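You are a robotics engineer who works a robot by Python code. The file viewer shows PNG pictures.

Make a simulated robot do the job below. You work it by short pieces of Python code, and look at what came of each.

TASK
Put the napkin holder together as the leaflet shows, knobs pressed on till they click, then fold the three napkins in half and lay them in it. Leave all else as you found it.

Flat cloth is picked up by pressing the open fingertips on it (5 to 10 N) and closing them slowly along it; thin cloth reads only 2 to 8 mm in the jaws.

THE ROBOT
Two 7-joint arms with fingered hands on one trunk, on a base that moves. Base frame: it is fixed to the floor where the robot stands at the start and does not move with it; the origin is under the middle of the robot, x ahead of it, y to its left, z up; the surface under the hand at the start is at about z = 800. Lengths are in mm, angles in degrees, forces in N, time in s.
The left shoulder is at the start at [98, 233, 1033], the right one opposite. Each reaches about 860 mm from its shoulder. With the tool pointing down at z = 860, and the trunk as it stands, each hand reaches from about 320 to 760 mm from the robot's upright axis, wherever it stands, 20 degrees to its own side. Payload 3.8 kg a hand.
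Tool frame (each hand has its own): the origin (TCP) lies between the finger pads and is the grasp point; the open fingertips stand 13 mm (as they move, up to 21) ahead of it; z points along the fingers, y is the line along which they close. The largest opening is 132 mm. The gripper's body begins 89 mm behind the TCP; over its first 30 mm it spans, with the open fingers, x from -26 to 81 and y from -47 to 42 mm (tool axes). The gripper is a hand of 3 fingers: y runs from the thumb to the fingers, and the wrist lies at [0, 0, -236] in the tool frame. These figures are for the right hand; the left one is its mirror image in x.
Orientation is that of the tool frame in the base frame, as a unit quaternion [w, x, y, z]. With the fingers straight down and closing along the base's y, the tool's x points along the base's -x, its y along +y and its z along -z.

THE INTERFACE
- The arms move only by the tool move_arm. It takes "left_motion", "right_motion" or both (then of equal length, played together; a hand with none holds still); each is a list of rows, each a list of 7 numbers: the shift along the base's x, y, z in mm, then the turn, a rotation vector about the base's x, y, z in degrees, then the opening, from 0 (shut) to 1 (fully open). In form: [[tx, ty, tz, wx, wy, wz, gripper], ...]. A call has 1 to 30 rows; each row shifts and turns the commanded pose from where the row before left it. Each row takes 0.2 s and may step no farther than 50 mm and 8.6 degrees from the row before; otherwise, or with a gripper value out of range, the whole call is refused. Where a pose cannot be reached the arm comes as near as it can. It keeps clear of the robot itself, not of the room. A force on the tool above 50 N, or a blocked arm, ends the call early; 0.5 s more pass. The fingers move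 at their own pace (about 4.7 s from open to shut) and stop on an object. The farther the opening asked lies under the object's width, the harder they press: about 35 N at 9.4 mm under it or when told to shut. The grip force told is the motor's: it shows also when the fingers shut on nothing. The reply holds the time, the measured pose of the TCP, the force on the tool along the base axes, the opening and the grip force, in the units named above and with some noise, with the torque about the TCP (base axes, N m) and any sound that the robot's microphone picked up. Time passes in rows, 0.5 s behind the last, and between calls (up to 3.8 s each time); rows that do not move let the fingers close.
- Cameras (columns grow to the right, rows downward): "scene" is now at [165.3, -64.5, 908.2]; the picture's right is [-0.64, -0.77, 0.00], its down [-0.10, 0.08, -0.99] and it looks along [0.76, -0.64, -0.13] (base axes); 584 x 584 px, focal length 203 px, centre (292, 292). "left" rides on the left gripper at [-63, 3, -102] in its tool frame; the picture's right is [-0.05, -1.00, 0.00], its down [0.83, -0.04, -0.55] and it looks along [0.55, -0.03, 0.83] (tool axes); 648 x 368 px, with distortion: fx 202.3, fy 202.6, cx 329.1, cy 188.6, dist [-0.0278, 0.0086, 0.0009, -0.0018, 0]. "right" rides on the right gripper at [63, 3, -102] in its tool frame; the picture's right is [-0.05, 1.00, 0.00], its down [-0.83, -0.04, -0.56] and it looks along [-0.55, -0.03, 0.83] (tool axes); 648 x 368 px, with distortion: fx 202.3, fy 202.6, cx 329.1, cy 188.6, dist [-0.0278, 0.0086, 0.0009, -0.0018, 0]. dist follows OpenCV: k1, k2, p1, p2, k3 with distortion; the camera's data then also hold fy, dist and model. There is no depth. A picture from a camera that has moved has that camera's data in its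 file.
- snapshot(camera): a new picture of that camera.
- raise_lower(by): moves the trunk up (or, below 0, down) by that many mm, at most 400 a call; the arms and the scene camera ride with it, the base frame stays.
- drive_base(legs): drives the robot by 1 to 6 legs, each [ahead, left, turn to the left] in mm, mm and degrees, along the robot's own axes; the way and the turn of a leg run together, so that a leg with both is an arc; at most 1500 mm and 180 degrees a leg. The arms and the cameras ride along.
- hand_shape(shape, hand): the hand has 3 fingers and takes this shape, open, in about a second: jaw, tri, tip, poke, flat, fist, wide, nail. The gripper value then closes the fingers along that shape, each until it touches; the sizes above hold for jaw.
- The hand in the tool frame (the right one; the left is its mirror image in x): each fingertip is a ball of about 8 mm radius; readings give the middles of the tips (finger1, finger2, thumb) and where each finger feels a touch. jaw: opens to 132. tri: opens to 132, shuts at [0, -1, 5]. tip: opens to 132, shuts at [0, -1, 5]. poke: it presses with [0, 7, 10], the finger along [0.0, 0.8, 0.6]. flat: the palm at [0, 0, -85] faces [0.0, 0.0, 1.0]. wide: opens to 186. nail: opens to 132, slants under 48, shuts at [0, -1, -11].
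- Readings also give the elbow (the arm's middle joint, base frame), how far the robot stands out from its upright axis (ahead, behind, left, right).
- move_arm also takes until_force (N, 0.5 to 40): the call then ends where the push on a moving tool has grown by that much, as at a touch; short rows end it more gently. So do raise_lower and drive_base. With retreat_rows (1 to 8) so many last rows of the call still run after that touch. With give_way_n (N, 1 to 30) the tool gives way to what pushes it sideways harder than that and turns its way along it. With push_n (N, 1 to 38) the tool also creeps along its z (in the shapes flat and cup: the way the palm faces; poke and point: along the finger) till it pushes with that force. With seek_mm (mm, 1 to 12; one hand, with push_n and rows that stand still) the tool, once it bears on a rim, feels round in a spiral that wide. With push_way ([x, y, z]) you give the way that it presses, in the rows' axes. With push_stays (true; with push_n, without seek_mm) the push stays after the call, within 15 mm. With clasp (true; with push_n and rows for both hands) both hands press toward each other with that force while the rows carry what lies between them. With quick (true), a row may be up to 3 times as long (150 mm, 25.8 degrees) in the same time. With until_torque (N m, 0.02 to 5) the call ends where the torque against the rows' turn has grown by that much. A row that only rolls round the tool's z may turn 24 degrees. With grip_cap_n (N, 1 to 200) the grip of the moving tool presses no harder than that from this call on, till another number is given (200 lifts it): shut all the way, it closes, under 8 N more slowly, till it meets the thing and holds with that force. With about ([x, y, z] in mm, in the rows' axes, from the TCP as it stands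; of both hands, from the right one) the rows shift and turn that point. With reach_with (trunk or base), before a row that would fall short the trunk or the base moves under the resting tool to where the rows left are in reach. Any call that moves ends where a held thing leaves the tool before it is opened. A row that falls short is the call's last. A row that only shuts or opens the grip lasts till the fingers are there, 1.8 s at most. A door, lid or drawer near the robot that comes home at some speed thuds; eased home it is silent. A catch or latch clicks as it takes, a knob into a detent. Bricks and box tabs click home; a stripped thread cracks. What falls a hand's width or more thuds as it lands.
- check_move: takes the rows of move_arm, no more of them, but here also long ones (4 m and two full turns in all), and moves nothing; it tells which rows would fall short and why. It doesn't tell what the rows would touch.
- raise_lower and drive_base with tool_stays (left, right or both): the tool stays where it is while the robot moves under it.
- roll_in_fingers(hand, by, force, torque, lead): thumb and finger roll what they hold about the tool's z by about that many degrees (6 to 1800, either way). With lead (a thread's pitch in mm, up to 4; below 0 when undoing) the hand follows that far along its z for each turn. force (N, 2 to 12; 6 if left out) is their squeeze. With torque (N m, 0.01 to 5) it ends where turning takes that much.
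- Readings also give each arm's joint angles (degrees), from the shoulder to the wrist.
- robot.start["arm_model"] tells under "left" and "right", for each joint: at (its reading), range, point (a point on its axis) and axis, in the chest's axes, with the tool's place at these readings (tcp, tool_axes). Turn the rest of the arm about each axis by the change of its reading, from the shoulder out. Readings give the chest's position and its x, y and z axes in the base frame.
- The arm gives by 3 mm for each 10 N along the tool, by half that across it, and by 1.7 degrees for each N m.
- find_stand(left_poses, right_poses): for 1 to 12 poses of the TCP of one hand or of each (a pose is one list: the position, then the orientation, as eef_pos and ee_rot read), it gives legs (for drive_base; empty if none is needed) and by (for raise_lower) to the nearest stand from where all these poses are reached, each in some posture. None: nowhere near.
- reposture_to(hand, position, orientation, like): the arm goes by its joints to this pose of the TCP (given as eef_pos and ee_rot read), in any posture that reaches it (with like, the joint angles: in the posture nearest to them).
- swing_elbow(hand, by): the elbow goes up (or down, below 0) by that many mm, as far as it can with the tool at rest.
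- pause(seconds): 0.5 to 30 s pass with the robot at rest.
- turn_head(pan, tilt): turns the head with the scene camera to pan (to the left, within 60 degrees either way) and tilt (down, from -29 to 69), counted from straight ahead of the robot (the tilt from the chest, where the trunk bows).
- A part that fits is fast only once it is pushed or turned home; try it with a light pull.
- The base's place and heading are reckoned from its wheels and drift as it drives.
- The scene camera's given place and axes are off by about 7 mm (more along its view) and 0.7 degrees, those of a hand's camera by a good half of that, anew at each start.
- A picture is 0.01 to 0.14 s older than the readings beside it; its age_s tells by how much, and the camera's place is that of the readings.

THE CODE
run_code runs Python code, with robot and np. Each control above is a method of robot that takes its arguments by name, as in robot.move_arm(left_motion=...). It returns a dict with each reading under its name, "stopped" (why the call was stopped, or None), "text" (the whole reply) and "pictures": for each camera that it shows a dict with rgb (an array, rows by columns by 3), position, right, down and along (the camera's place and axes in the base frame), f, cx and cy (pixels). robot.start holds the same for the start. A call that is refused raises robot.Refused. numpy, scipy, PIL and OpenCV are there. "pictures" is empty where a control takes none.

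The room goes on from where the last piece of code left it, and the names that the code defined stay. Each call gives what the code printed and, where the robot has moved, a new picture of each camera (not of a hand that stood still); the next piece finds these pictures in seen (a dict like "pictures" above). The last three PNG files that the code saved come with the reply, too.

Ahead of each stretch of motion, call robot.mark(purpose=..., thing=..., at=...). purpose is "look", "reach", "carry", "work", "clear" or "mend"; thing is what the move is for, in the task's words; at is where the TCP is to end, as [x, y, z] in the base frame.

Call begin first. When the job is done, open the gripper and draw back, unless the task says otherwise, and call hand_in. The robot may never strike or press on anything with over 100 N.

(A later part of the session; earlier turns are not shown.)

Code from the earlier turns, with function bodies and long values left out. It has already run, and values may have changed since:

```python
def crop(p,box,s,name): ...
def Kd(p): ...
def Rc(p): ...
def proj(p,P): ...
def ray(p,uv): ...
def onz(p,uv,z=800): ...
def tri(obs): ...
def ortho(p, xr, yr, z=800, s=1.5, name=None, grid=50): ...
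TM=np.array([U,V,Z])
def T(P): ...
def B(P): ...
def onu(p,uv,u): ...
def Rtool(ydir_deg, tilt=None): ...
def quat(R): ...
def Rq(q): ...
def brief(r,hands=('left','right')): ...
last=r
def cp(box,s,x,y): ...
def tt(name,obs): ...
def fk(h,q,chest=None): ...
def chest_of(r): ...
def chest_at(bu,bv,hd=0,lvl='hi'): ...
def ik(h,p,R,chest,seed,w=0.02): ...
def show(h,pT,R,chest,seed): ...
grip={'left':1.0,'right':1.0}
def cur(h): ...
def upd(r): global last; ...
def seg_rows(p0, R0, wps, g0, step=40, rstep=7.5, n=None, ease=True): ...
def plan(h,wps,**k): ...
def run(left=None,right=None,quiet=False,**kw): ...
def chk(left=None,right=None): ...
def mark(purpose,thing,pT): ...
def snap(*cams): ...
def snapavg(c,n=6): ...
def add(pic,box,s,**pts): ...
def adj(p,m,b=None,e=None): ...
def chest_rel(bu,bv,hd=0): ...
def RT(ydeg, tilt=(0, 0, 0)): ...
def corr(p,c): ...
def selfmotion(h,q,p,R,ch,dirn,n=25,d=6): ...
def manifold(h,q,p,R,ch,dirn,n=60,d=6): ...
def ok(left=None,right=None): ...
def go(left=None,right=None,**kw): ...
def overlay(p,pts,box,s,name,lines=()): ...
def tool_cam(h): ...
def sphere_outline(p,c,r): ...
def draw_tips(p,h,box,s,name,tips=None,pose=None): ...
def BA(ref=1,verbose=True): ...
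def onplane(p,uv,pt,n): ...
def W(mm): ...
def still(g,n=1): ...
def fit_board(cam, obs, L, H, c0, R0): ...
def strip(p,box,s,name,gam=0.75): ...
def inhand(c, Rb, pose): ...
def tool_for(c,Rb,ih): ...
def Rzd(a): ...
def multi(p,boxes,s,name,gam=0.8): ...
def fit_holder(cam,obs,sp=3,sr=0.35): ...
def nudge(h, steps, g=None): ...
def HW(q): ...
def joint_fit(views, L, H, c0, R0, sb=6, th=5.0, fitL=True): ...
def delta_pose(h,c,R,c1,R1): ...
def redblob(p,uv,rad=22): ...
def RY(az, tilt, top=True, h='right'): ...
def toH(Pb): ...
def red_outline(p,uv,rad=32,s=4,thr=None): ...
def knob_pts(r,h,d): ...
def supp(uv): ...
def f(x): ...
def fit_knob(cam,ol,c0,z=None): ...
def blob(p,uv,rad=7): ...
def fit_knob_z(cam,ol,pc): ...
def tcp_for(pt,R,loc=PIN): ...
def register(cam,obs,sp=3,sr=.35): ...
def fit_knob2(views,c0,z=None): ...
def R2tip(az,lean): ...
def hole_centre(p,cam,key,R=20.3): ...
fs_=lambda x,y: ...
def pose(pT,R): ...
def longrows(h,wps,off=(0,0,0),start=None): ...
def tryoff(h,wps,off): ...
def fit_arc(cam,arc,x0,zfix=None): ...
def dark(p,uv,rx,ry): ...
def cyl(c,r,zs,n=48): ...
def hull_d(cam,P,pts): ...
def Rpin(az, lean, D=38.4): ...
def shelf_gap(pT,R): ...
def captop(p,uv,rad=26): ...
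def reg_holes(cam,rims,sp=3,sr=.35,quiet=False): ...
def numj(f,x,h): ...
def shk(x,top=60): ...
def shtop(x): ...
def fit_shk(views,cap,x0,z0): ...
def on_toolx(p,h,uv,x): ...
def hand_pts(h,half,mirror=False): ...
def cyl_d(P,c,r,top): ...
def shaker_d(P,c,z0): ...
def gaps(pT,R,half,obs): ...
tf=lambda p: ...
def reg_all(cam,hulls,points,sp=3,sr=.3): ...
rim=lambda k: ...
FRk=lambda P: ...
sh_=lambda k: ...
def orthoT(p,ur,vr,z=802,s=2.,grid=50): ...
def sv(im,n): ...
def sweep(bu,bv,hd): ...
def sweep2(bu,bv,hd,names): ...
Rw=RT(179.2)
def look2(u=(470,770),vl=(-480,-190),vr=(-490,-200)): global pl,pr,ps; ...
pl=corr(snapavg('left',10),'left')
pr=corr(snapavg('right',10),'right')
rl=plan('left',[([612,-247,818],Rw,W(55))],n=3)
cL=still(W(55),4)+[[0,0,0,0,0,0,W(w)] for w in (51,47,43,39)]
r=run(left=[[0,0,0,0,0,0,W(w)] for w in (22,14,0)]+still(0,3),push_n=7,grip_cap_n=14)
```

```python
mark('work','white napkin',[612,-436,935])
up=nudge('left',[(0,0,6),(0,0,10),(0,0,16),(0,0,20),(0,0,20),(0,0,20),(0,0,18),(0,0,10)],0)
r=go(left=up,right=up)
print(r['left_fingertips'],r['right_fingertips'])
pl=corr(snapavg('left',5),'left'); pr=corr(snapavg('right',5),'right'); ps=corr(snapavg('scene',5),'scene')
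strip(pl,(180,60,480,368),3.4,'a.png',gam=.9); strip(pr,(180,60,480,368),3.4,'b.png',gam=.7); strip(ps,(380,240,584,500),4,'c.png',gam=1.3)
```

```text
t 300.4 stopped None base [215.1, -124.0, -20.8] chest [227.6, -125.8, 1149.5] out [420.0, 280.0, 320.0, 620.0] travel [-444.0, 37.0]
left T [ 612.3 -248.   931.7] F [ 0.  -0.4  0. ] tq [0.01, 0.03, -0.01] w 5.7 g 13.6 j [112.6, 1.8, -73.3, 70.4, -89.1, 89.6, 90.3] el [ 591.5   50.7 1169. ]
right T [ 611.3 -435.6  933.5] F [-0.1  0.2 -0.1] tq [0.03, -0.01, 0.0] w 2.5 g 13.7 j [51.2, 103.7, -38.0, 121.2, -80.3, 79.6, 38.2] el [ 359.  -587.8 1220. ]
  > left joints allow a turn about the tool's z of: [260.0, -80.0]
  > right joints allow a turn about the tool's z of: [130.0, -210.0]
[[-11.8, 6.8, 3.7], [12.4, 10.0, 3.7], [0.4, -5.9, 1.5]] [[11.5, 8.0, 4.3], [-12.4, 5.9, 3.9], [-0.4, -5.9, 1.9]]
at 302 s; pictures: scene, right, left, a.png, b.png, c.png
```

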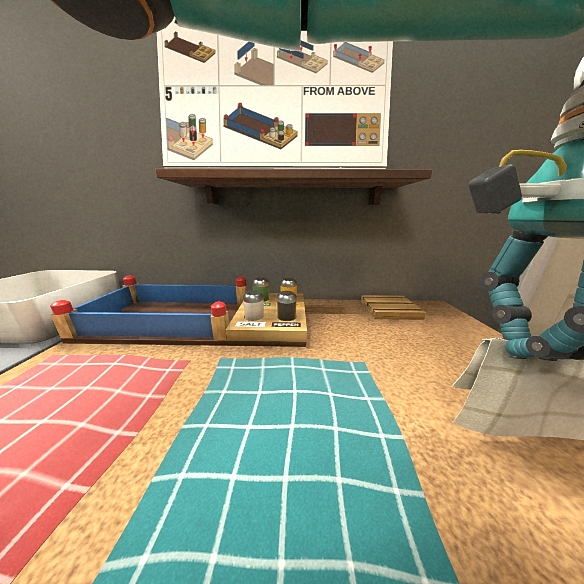

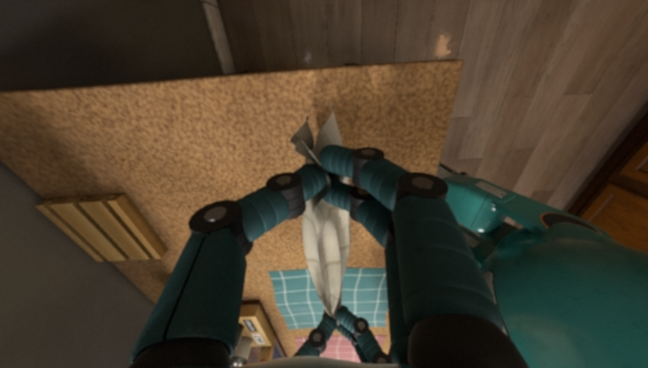

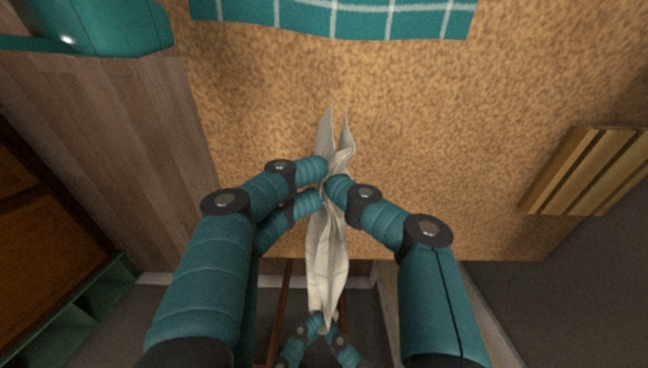

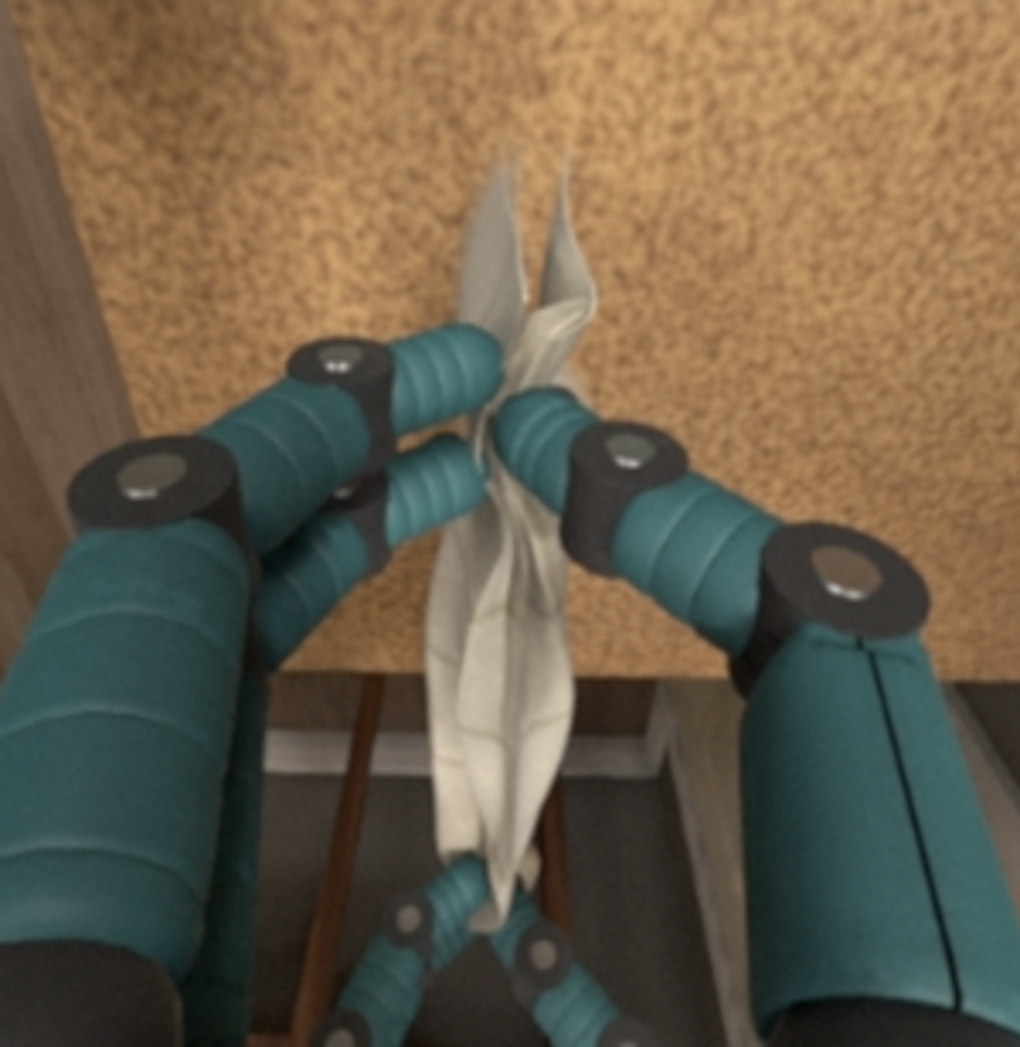

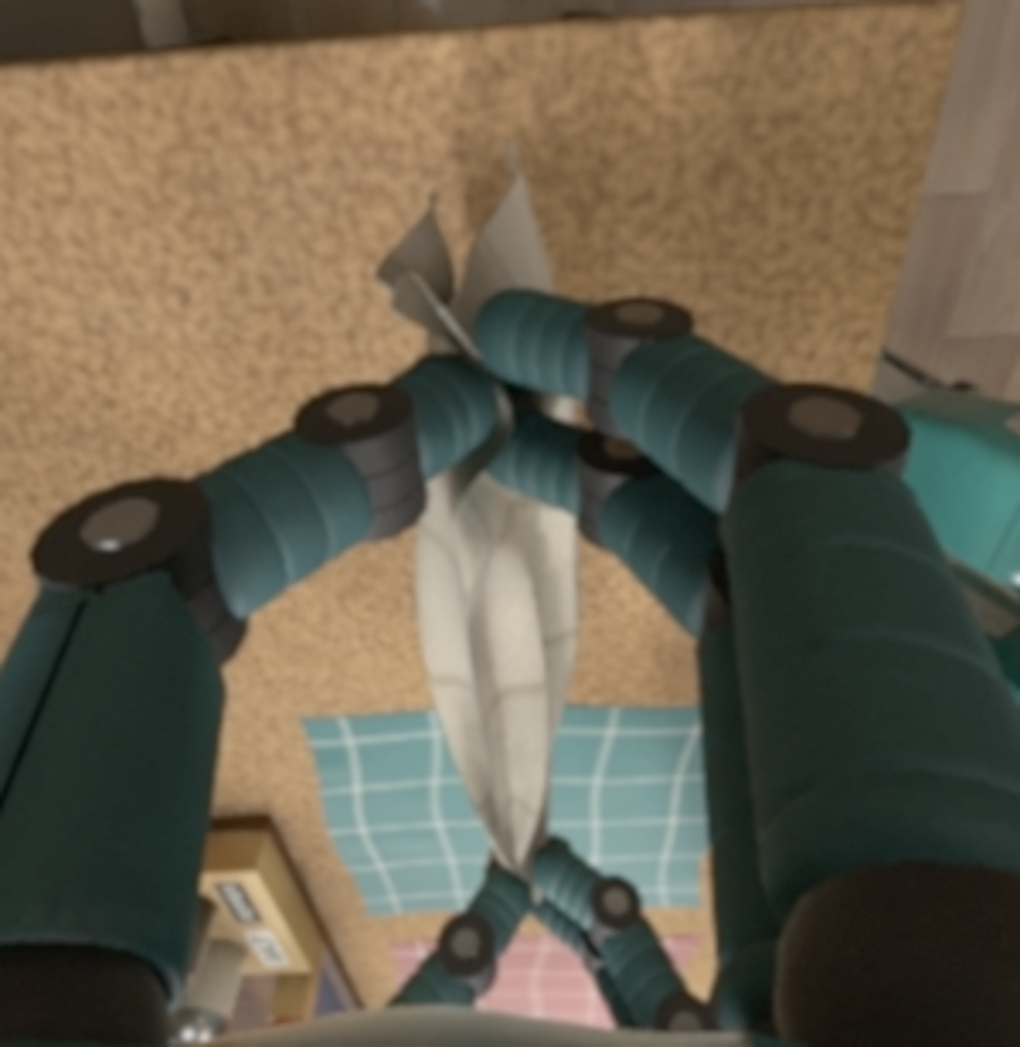

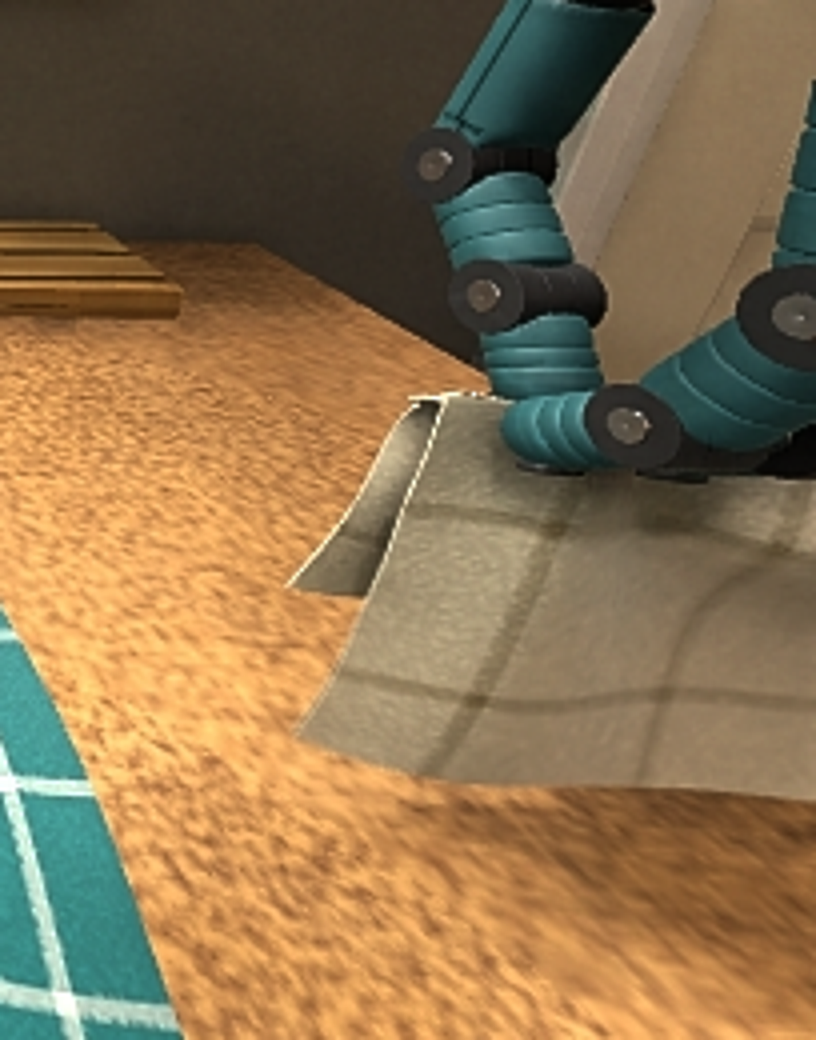

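```python
pl=corr(snapavg('left',6),'left'); pr=corr(snapavg('right',6),'right'); ps=corr(snapavg('scene',6),'scene')
fl=multi(pl,[(285,90,385,200)],9,'a.png',gam=1.0); fr=multi(pr,[(270,90,370,200)],9,'b.png',gam=.8); fs=multi(ps,[(435,320,584,450)],8,'c.png',gam=1.0)
```

```text
at 302 s; pictures: a.png, b.png, c.png
```

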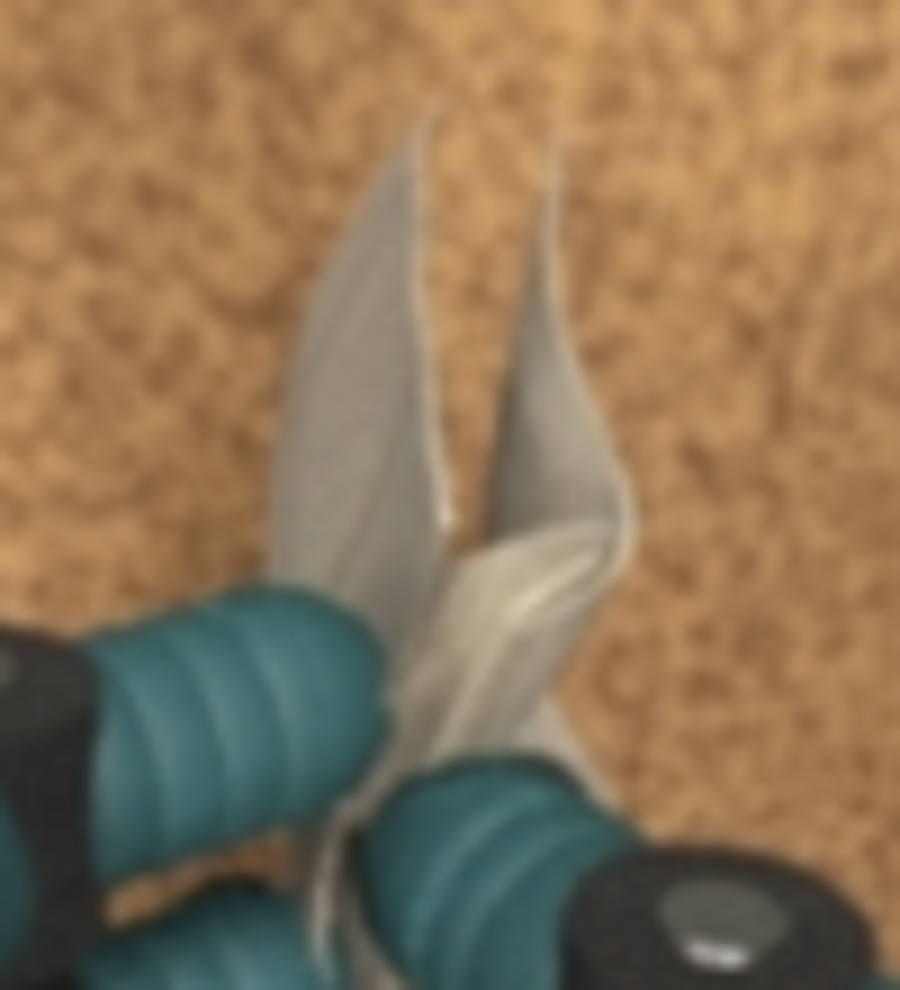

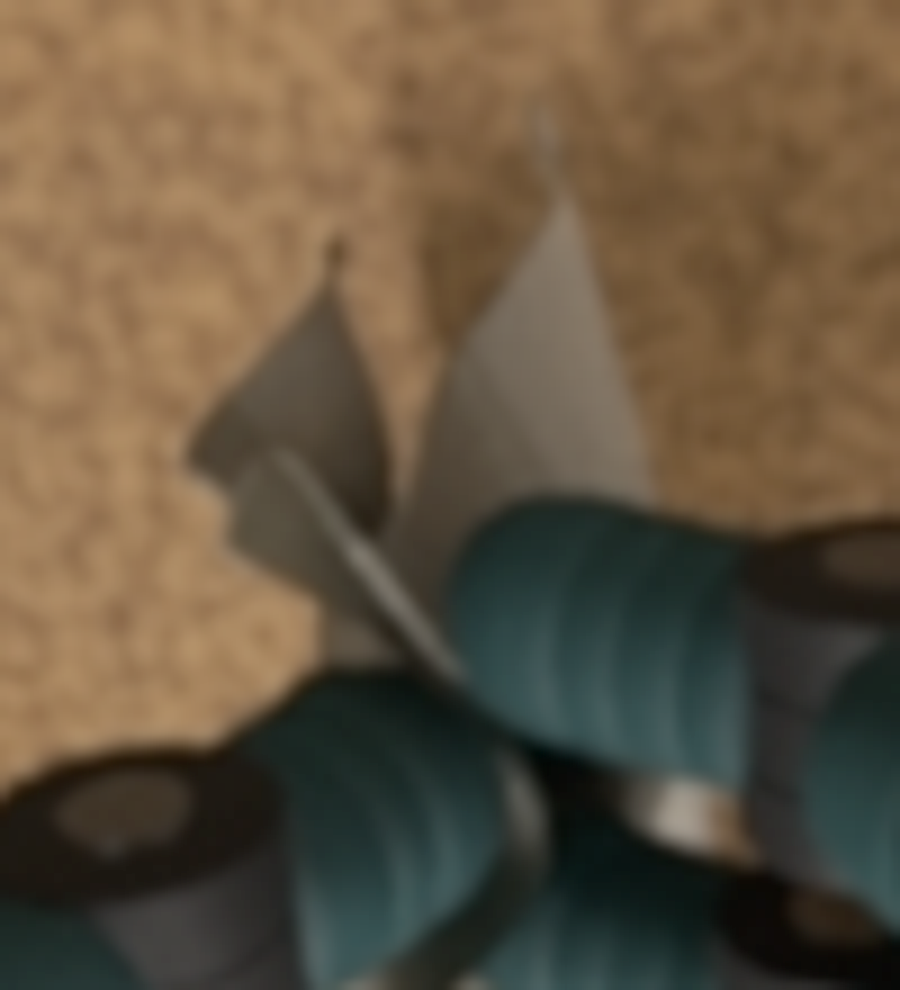

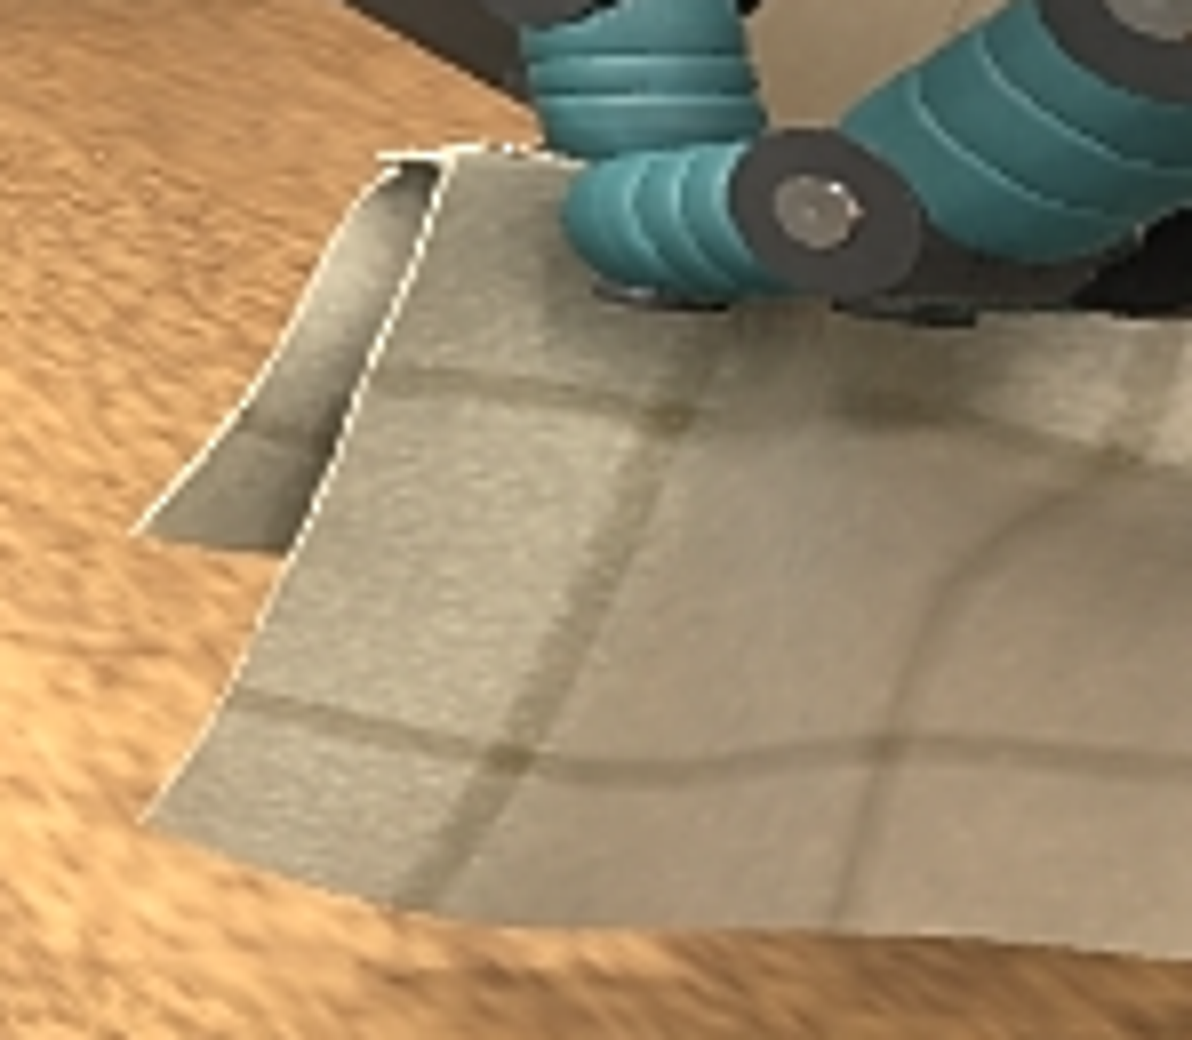

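```python
a=tt('near corner',[(pl,fl(428,100)),(ps,fs(140,822))]); b=tt('far corner',[(pl,fl(562,125)),(ps,fs(133,533))]); c=tt('near crest',[(pl,fl(452,545)),(ps,fs(448,155))]); d=tt('far top',[(pl,fl(625,530)),(ps,fs(378,158))])
print(np.linalg.norm(a-b).round(1),np.linalg.norm(a-c).round(1),np.linalg.norm(b-d).round(1))
def onv(p,uv,v):
    r_=ray(p,uv)[0]; o=T(p['position']); d_=r_@TM.T; return (o+d_*(v-o[1])/d_[1]).round(1)
for nm,q in (('near',(540,100)),('far',(338,238)),('crest',(280,450))):
    print(nm,[onv(pr,fr(*q),v).tolist() for v in (-460,-467,-474)])
fl=multi(pl,[(285,200,375,350)],7,'a.png',gam=1.0); fr=multi(pr,[(285,190,375,340)],7,'b.png',gam=.8)
```

```text
near corner [ 616.1 -217.8  820.5] [[0.8, -0.9], [1.3, 0.5]]
far corner [ 627.  -212.7  860.9] [[0.5, -0.5], [0.6, 0.2]]
near crest [ 616.5 -223.8  927.2] [[1.5, -1.8], [2.0, 0.1]]
far top [ 627.5 -226.5  919.7] [[0.4, -0.5], [0.5, 0.1]]
42.1 106.9 60.4
near [[604.3, -460.0, 823.0], [604.2, -467.0, 864.4], [604.1, -474.0, 905.8]]
far [[621.8, -460.0, 879.6], [618.3, -467.0, 910.0], [614.8, -474.0, 940.5]]
crest [[620.9, -460.0, 931.6], [617.6, -467.0, 952.0], [614.3, -474.0, 972.4]]
at 302 s; pictures: a.png, b.png
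```

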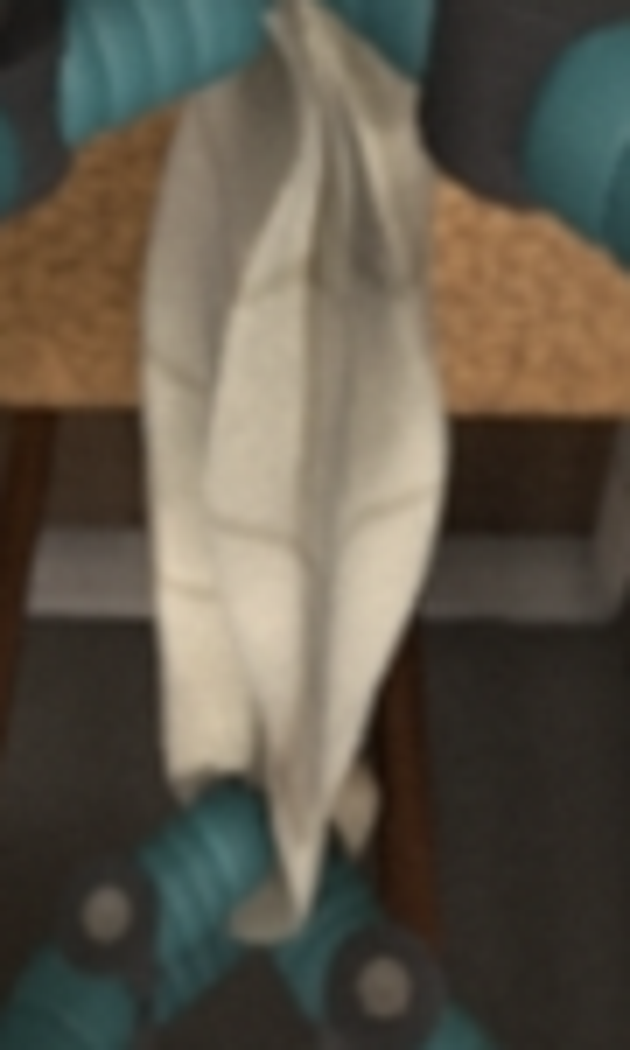

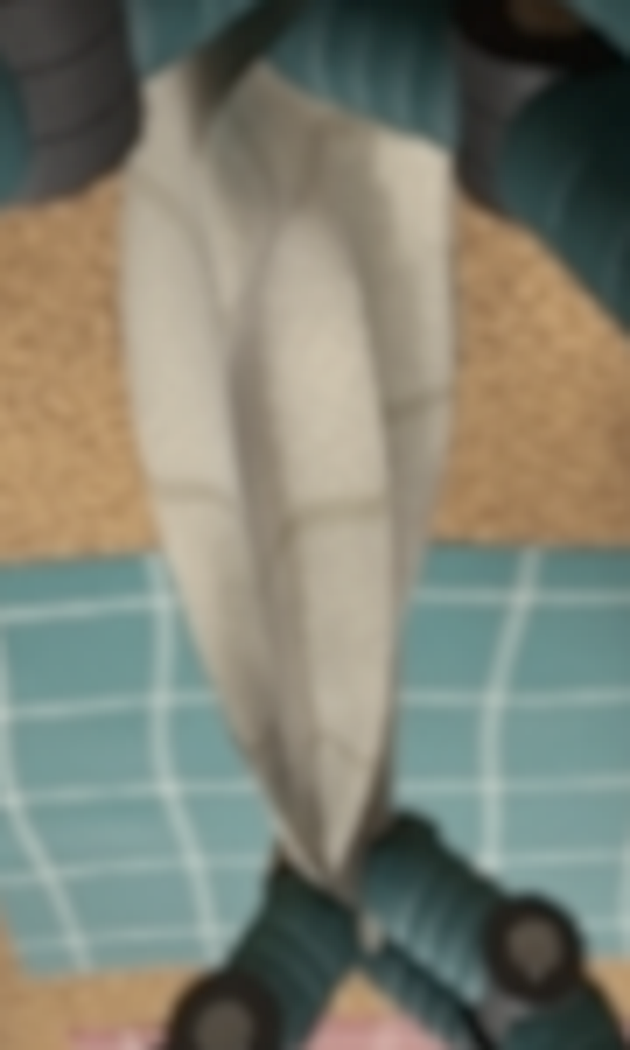

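```python
mark('mend','white napkin',[735,-411,836])
Rl15=RT(179.2,[0,-15,0]); Rl8=RT(179.2,[0,-8,0])
def two(wl,wr,n):
    # same timing for both hands: waypoints are reached in the same rows
    out=[]
    for h,w in (('left',wl),('right',wr)):
        p,R=cur(h); g=grip[h]; rows=[]
        for (pT,Rn,gn),k in zip(w,n):
            Rn=R if Rn is None else Rn; g=g if gn is None else gn
            rows+=seg_rows(p,R,[(B(pT),Rn,g)],g,n=k,ease=False); p,R=B(pT),Rn
        out.append(rows)
    return dict(left=out[0],right=out[1])
m=two([([630,-223,912],Rw,None),([665,-223,892],Rl8,None),([698,-223,878],Rl15,None),([735,-223,836],None,None)],
      [([625,-411,914],Rw,None),([655,-411,905],None,None),([688,-411,901],None,None),([735,-411,836],None,None)],(3,3,3,5))
r=go(**m)
def look3(u=(560,830),v=(-470,-160),n=3):
    global pl,pr,ps
    pl=corr(snapavg('left',n),'left'); pr=corr(snapavg('right',n),'right'); ps=corr(snapavg('scene',n),'scene')
    sv(np.hstack([orthoT(pl,u,v,s=2.2),orthoT(pr,u,v,s=2.2)]),'a.png')
look3(); strip(ps,(360,290,584,440),5,'b.png',gam=1.4)
```

```text
t 304.9 stopped None base [215.1, -124.0, -20.8] chest [227.7, -125.9, 1149.5] out [540.0, 280.0, 320.0, 580.0] travel [-444.0, 37.0]
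left T [ 734.3 -223.1  834.5] F [-0.2 -0.2  0.1] tq [-0.01, -0.01, 0.01] w 5.5 g 14.1 j [105.7, 1.0, -84.9, 58.8, -104.5, 76.0, 81.6] el [ 593.1   57.8 1124. ]
right T [ 735.  -411.3  835.5] F [-0.3 -0.1  0.1] tq [0.04, -0.04, 0.0] w 2.5 g 14.1 j [60.6, 73.2, -46.5, 94.1, -99.0, 86.2, 33.8] el [ 469.4 -546.4 1097. ]
  > left joints allow a turn about the tool's z of: [250.0, -90.0]
  > right joints allow a turn about the tool's z of: [140.0, -200.0]
at 305 s; pictures: scene, right, left, a.png, b.png
```

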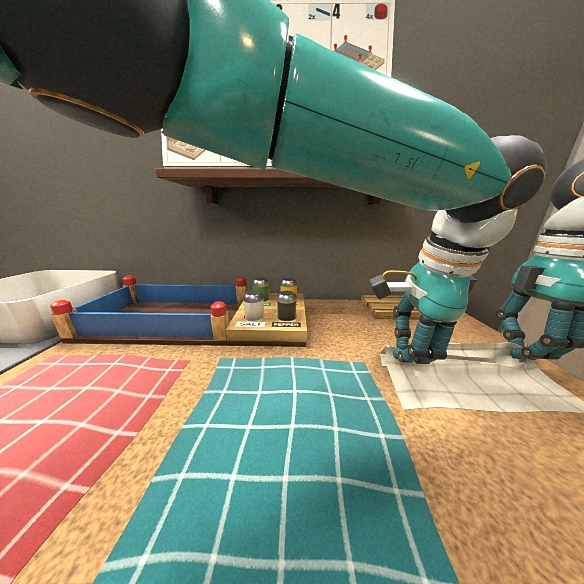

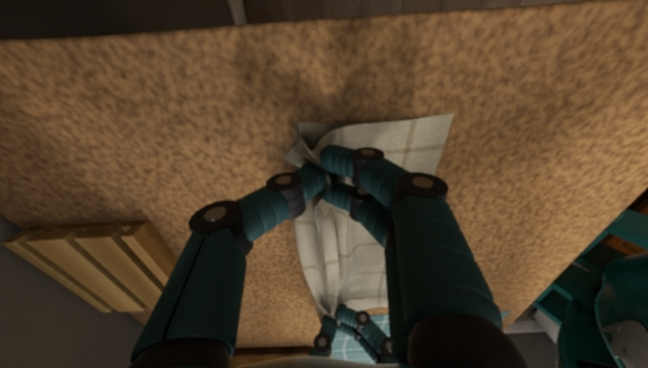

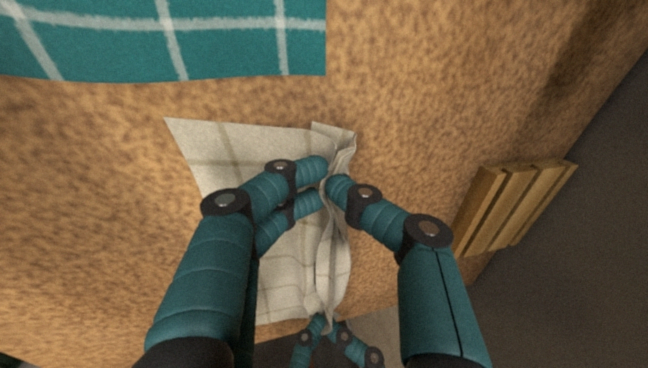

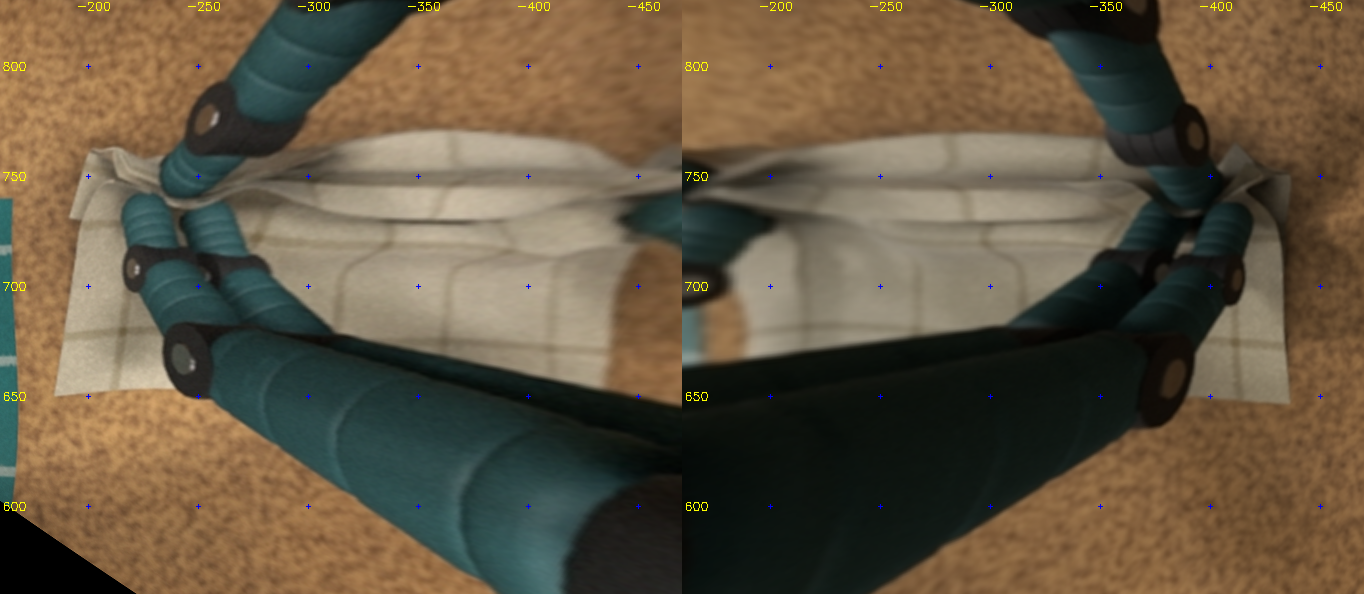

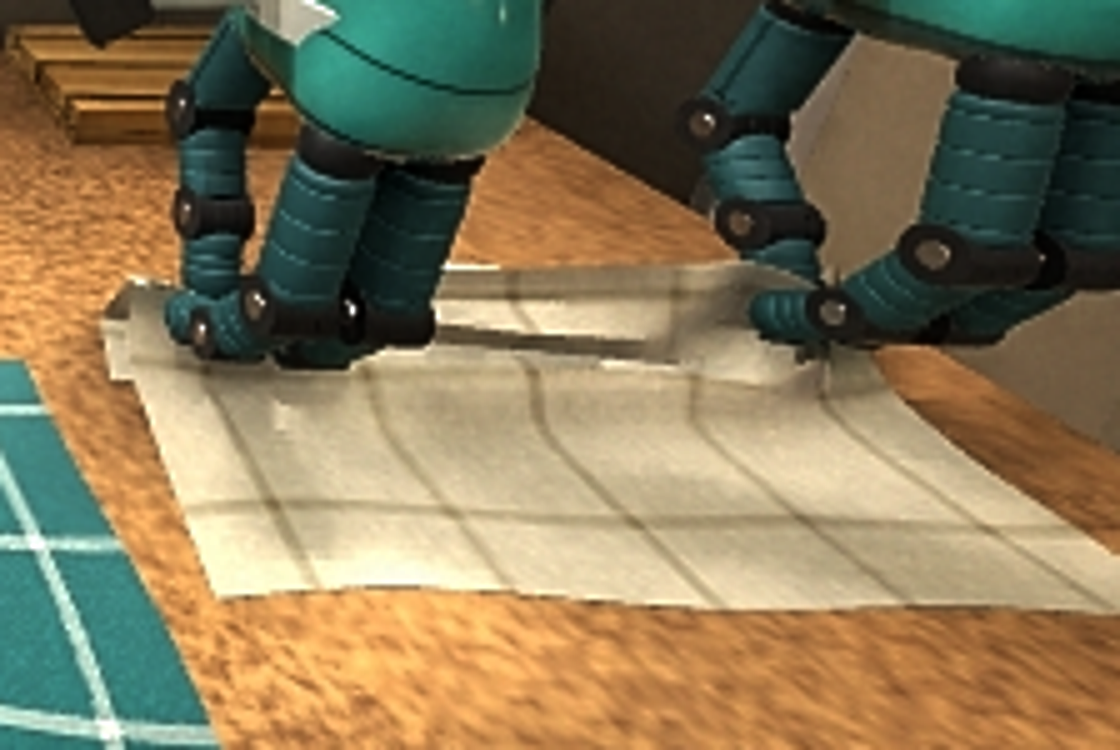

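```python
m=two([([735,-223,836],None,W(30)),([730,-223,862],None,W(40)),([682,-223,850],Rw,W(54))],[([735,-411,836],None,W(30)),([730,-411,862],None,W(40)),([679,-411,850],None,W(54))],(2,2,3))
r=go(**m)
look3(); strip(ps,(360,290,584,440),5,'b.png',gam=1.4)
```

```text
t 307.4 stopped None base [215.1, -124.0, -20.8] chest [227.4, -125.8, 1149.5] out [510.0, 280.0, 320.0, 600.0] travel [-444.0, 37.0]
left T [ 682.2 -222.8  850.8] F [ 0.2 -0.2  0.1] tq [0.05, 0.04, -0.01] w 54.0 g 0.0 j [105.0, 1.5, -78.9, 58.7, -93.6, 83.0, 77.5] el [ 594.    61.3 1124. ]
right T [ 679.2 -410.9  851.1] F [ 0.2 -0.2  0.2] tq [0.05, 0.04, 0.01] w 52.8 g 0.1 j [54.5, 82.2, -43.5, 108.2, -95.9, 83.8, 39.8] el [ 429.7 -571.9 1123.1]
  > left joints allow a turn about the tool's z of: [250.0, -90.0]
  > right joints allow a turn about the tool's z of: [130.0, -210.0]
at 307 s; pictures: scene, right, left, a.png, b.png
```

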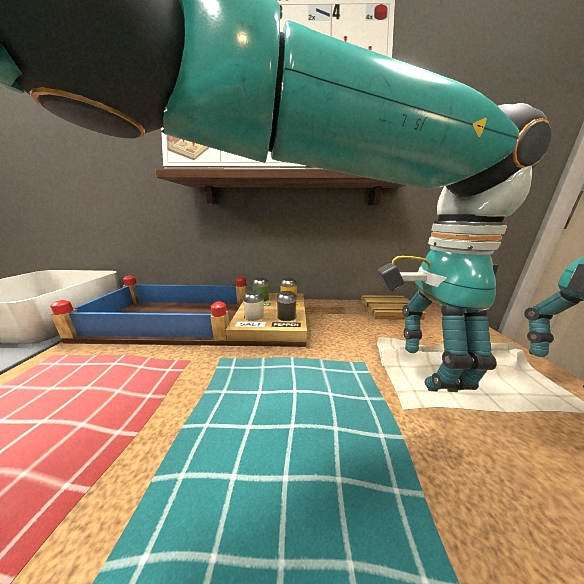

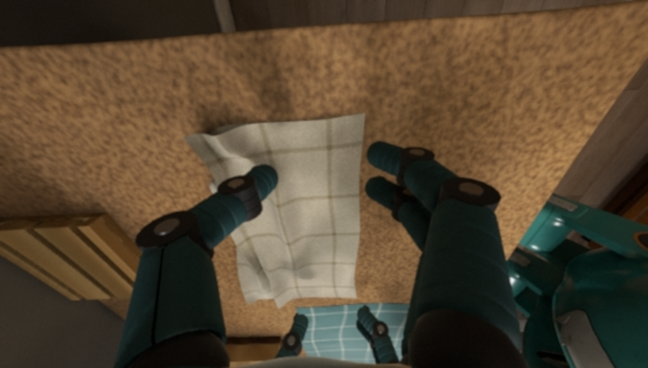

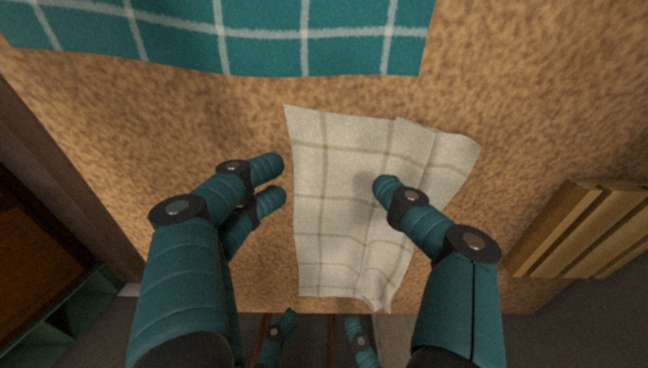

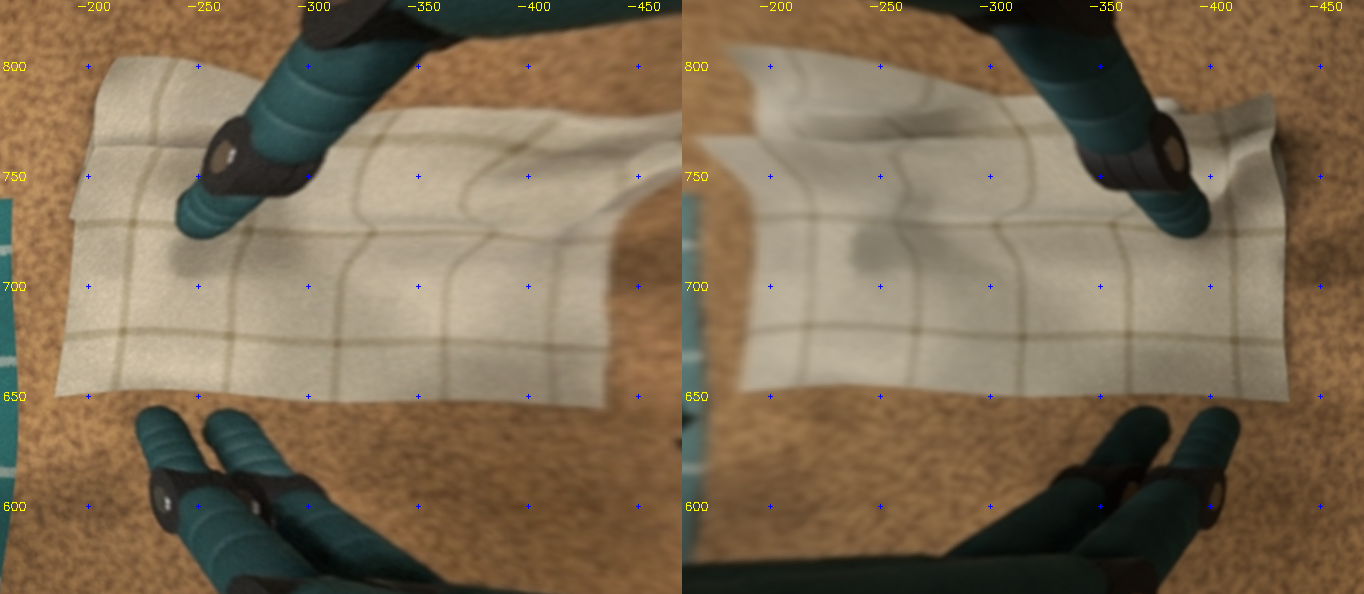

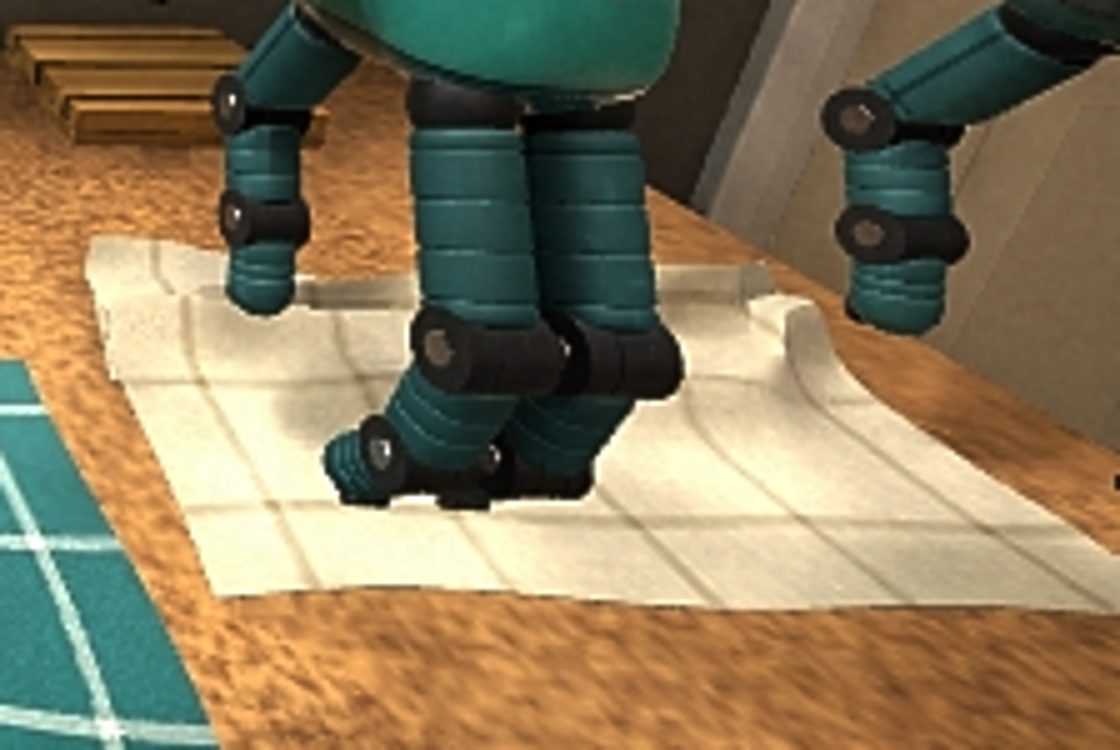

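```python
import inspect
print(cur('left'), cur('right'), grip)
print(last['text'][:2500])
```

```text
(array([ 561.4, -447. ,  850.8]), array([[-3.70750101e-01, -9.28708671e-01,  6.67587707e-03],
       [-9.28732663e-01,  3.70740105e-01, -2.72313404e-03],
       [ 5.39828335e-05, -7.20970731e-03, -9.99974008e-01]])) (array([ 492.9, -622.2,  851.1]), array([[-0.37075055, -0.92873181,  0.00112166],
       [-0.92873181,  0.37074855, -0.00165549],
       [ 0.00112166, -0.00165549, -0.999998  ]])) {'left': 0.4090909090909091, 'right': 0.4090909090909091}
time_s: 307.4
left_eef_pos: [561.4, -447.0, 850.8]
left_ee_rot: [0.002, -0.561, 0.828, -0.003]
left_contact_force: [0.1, -0.3, 0.1]
left_torque: [0.05, 0.04, -0.01]
left_grip_width: 54.0
left_grasp_force: 0.0
left_shape: jaw
left_fingertips: [[-11.7, 35.2, 4.7], [11.8, 35.3, 5.4], [-0.4, -36.0, 3.3]]
left_joint angles: [105.0, 1.5, -78.9, 58.7, -93.6, 83.0, 77.5]
left_elbow: [578.0, -150.0, 1124.0]
right_eef_pos: [492.9, -622.2, 851.1]
right_ee_rot: [0.0, -0.561, 0.828, -0.001]
right_contact_force: [0.1, -0.3, 0.2]
right_torque: [0.05, 0.04, 0.01]
right_grip_width: 52.8
right_grasp_force: 0.1
right_shape: jaw
right_fingertips: [[11.6, 34.0, 6.4], [-12.2, 35.3, 5.1], [-0.2, -35.8, 4.3]]
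right_joint angles: [54.5, 82.2, -43.5, 108.2, -95.9, 83.8, 39.8]
right_elbow: [202.9, -685.9, 1123.1]
left joints allow a turn about the tool's z of: [250.0, -90.0]
right joints allow a turn about the tool's z of: [130.0, -210.0]
trunk travel left (down, up): [-444.0, 37.0]
robot x, y, heading: [215.1, -124.0, -20.8]
stands out: [510.0, 280.0, 320.0, 600.0]
chest position: [227.4, -125.8, 1149.5]
chest axes: [[0.8982, -0.3386, -0.2804], [0.3527, 0.9357, 0.0], [0.2623, -0.0989, 0.9599]]
head pan, tilt: [0.1, 20.0]
at 307 s; pictures: none, as the robot has not moved
```

```python
look3(u=(560,860),v=(-480,-140))
strip(ps,(130,230,450,400),3.2,'b.png')
sv(np.vstack([pl['rgb'],pr['rgb']]).astype(np.uint8) if True else None,'c.png')
```

```text
at 307 s; pictures: a.png, b.png, c.png
```

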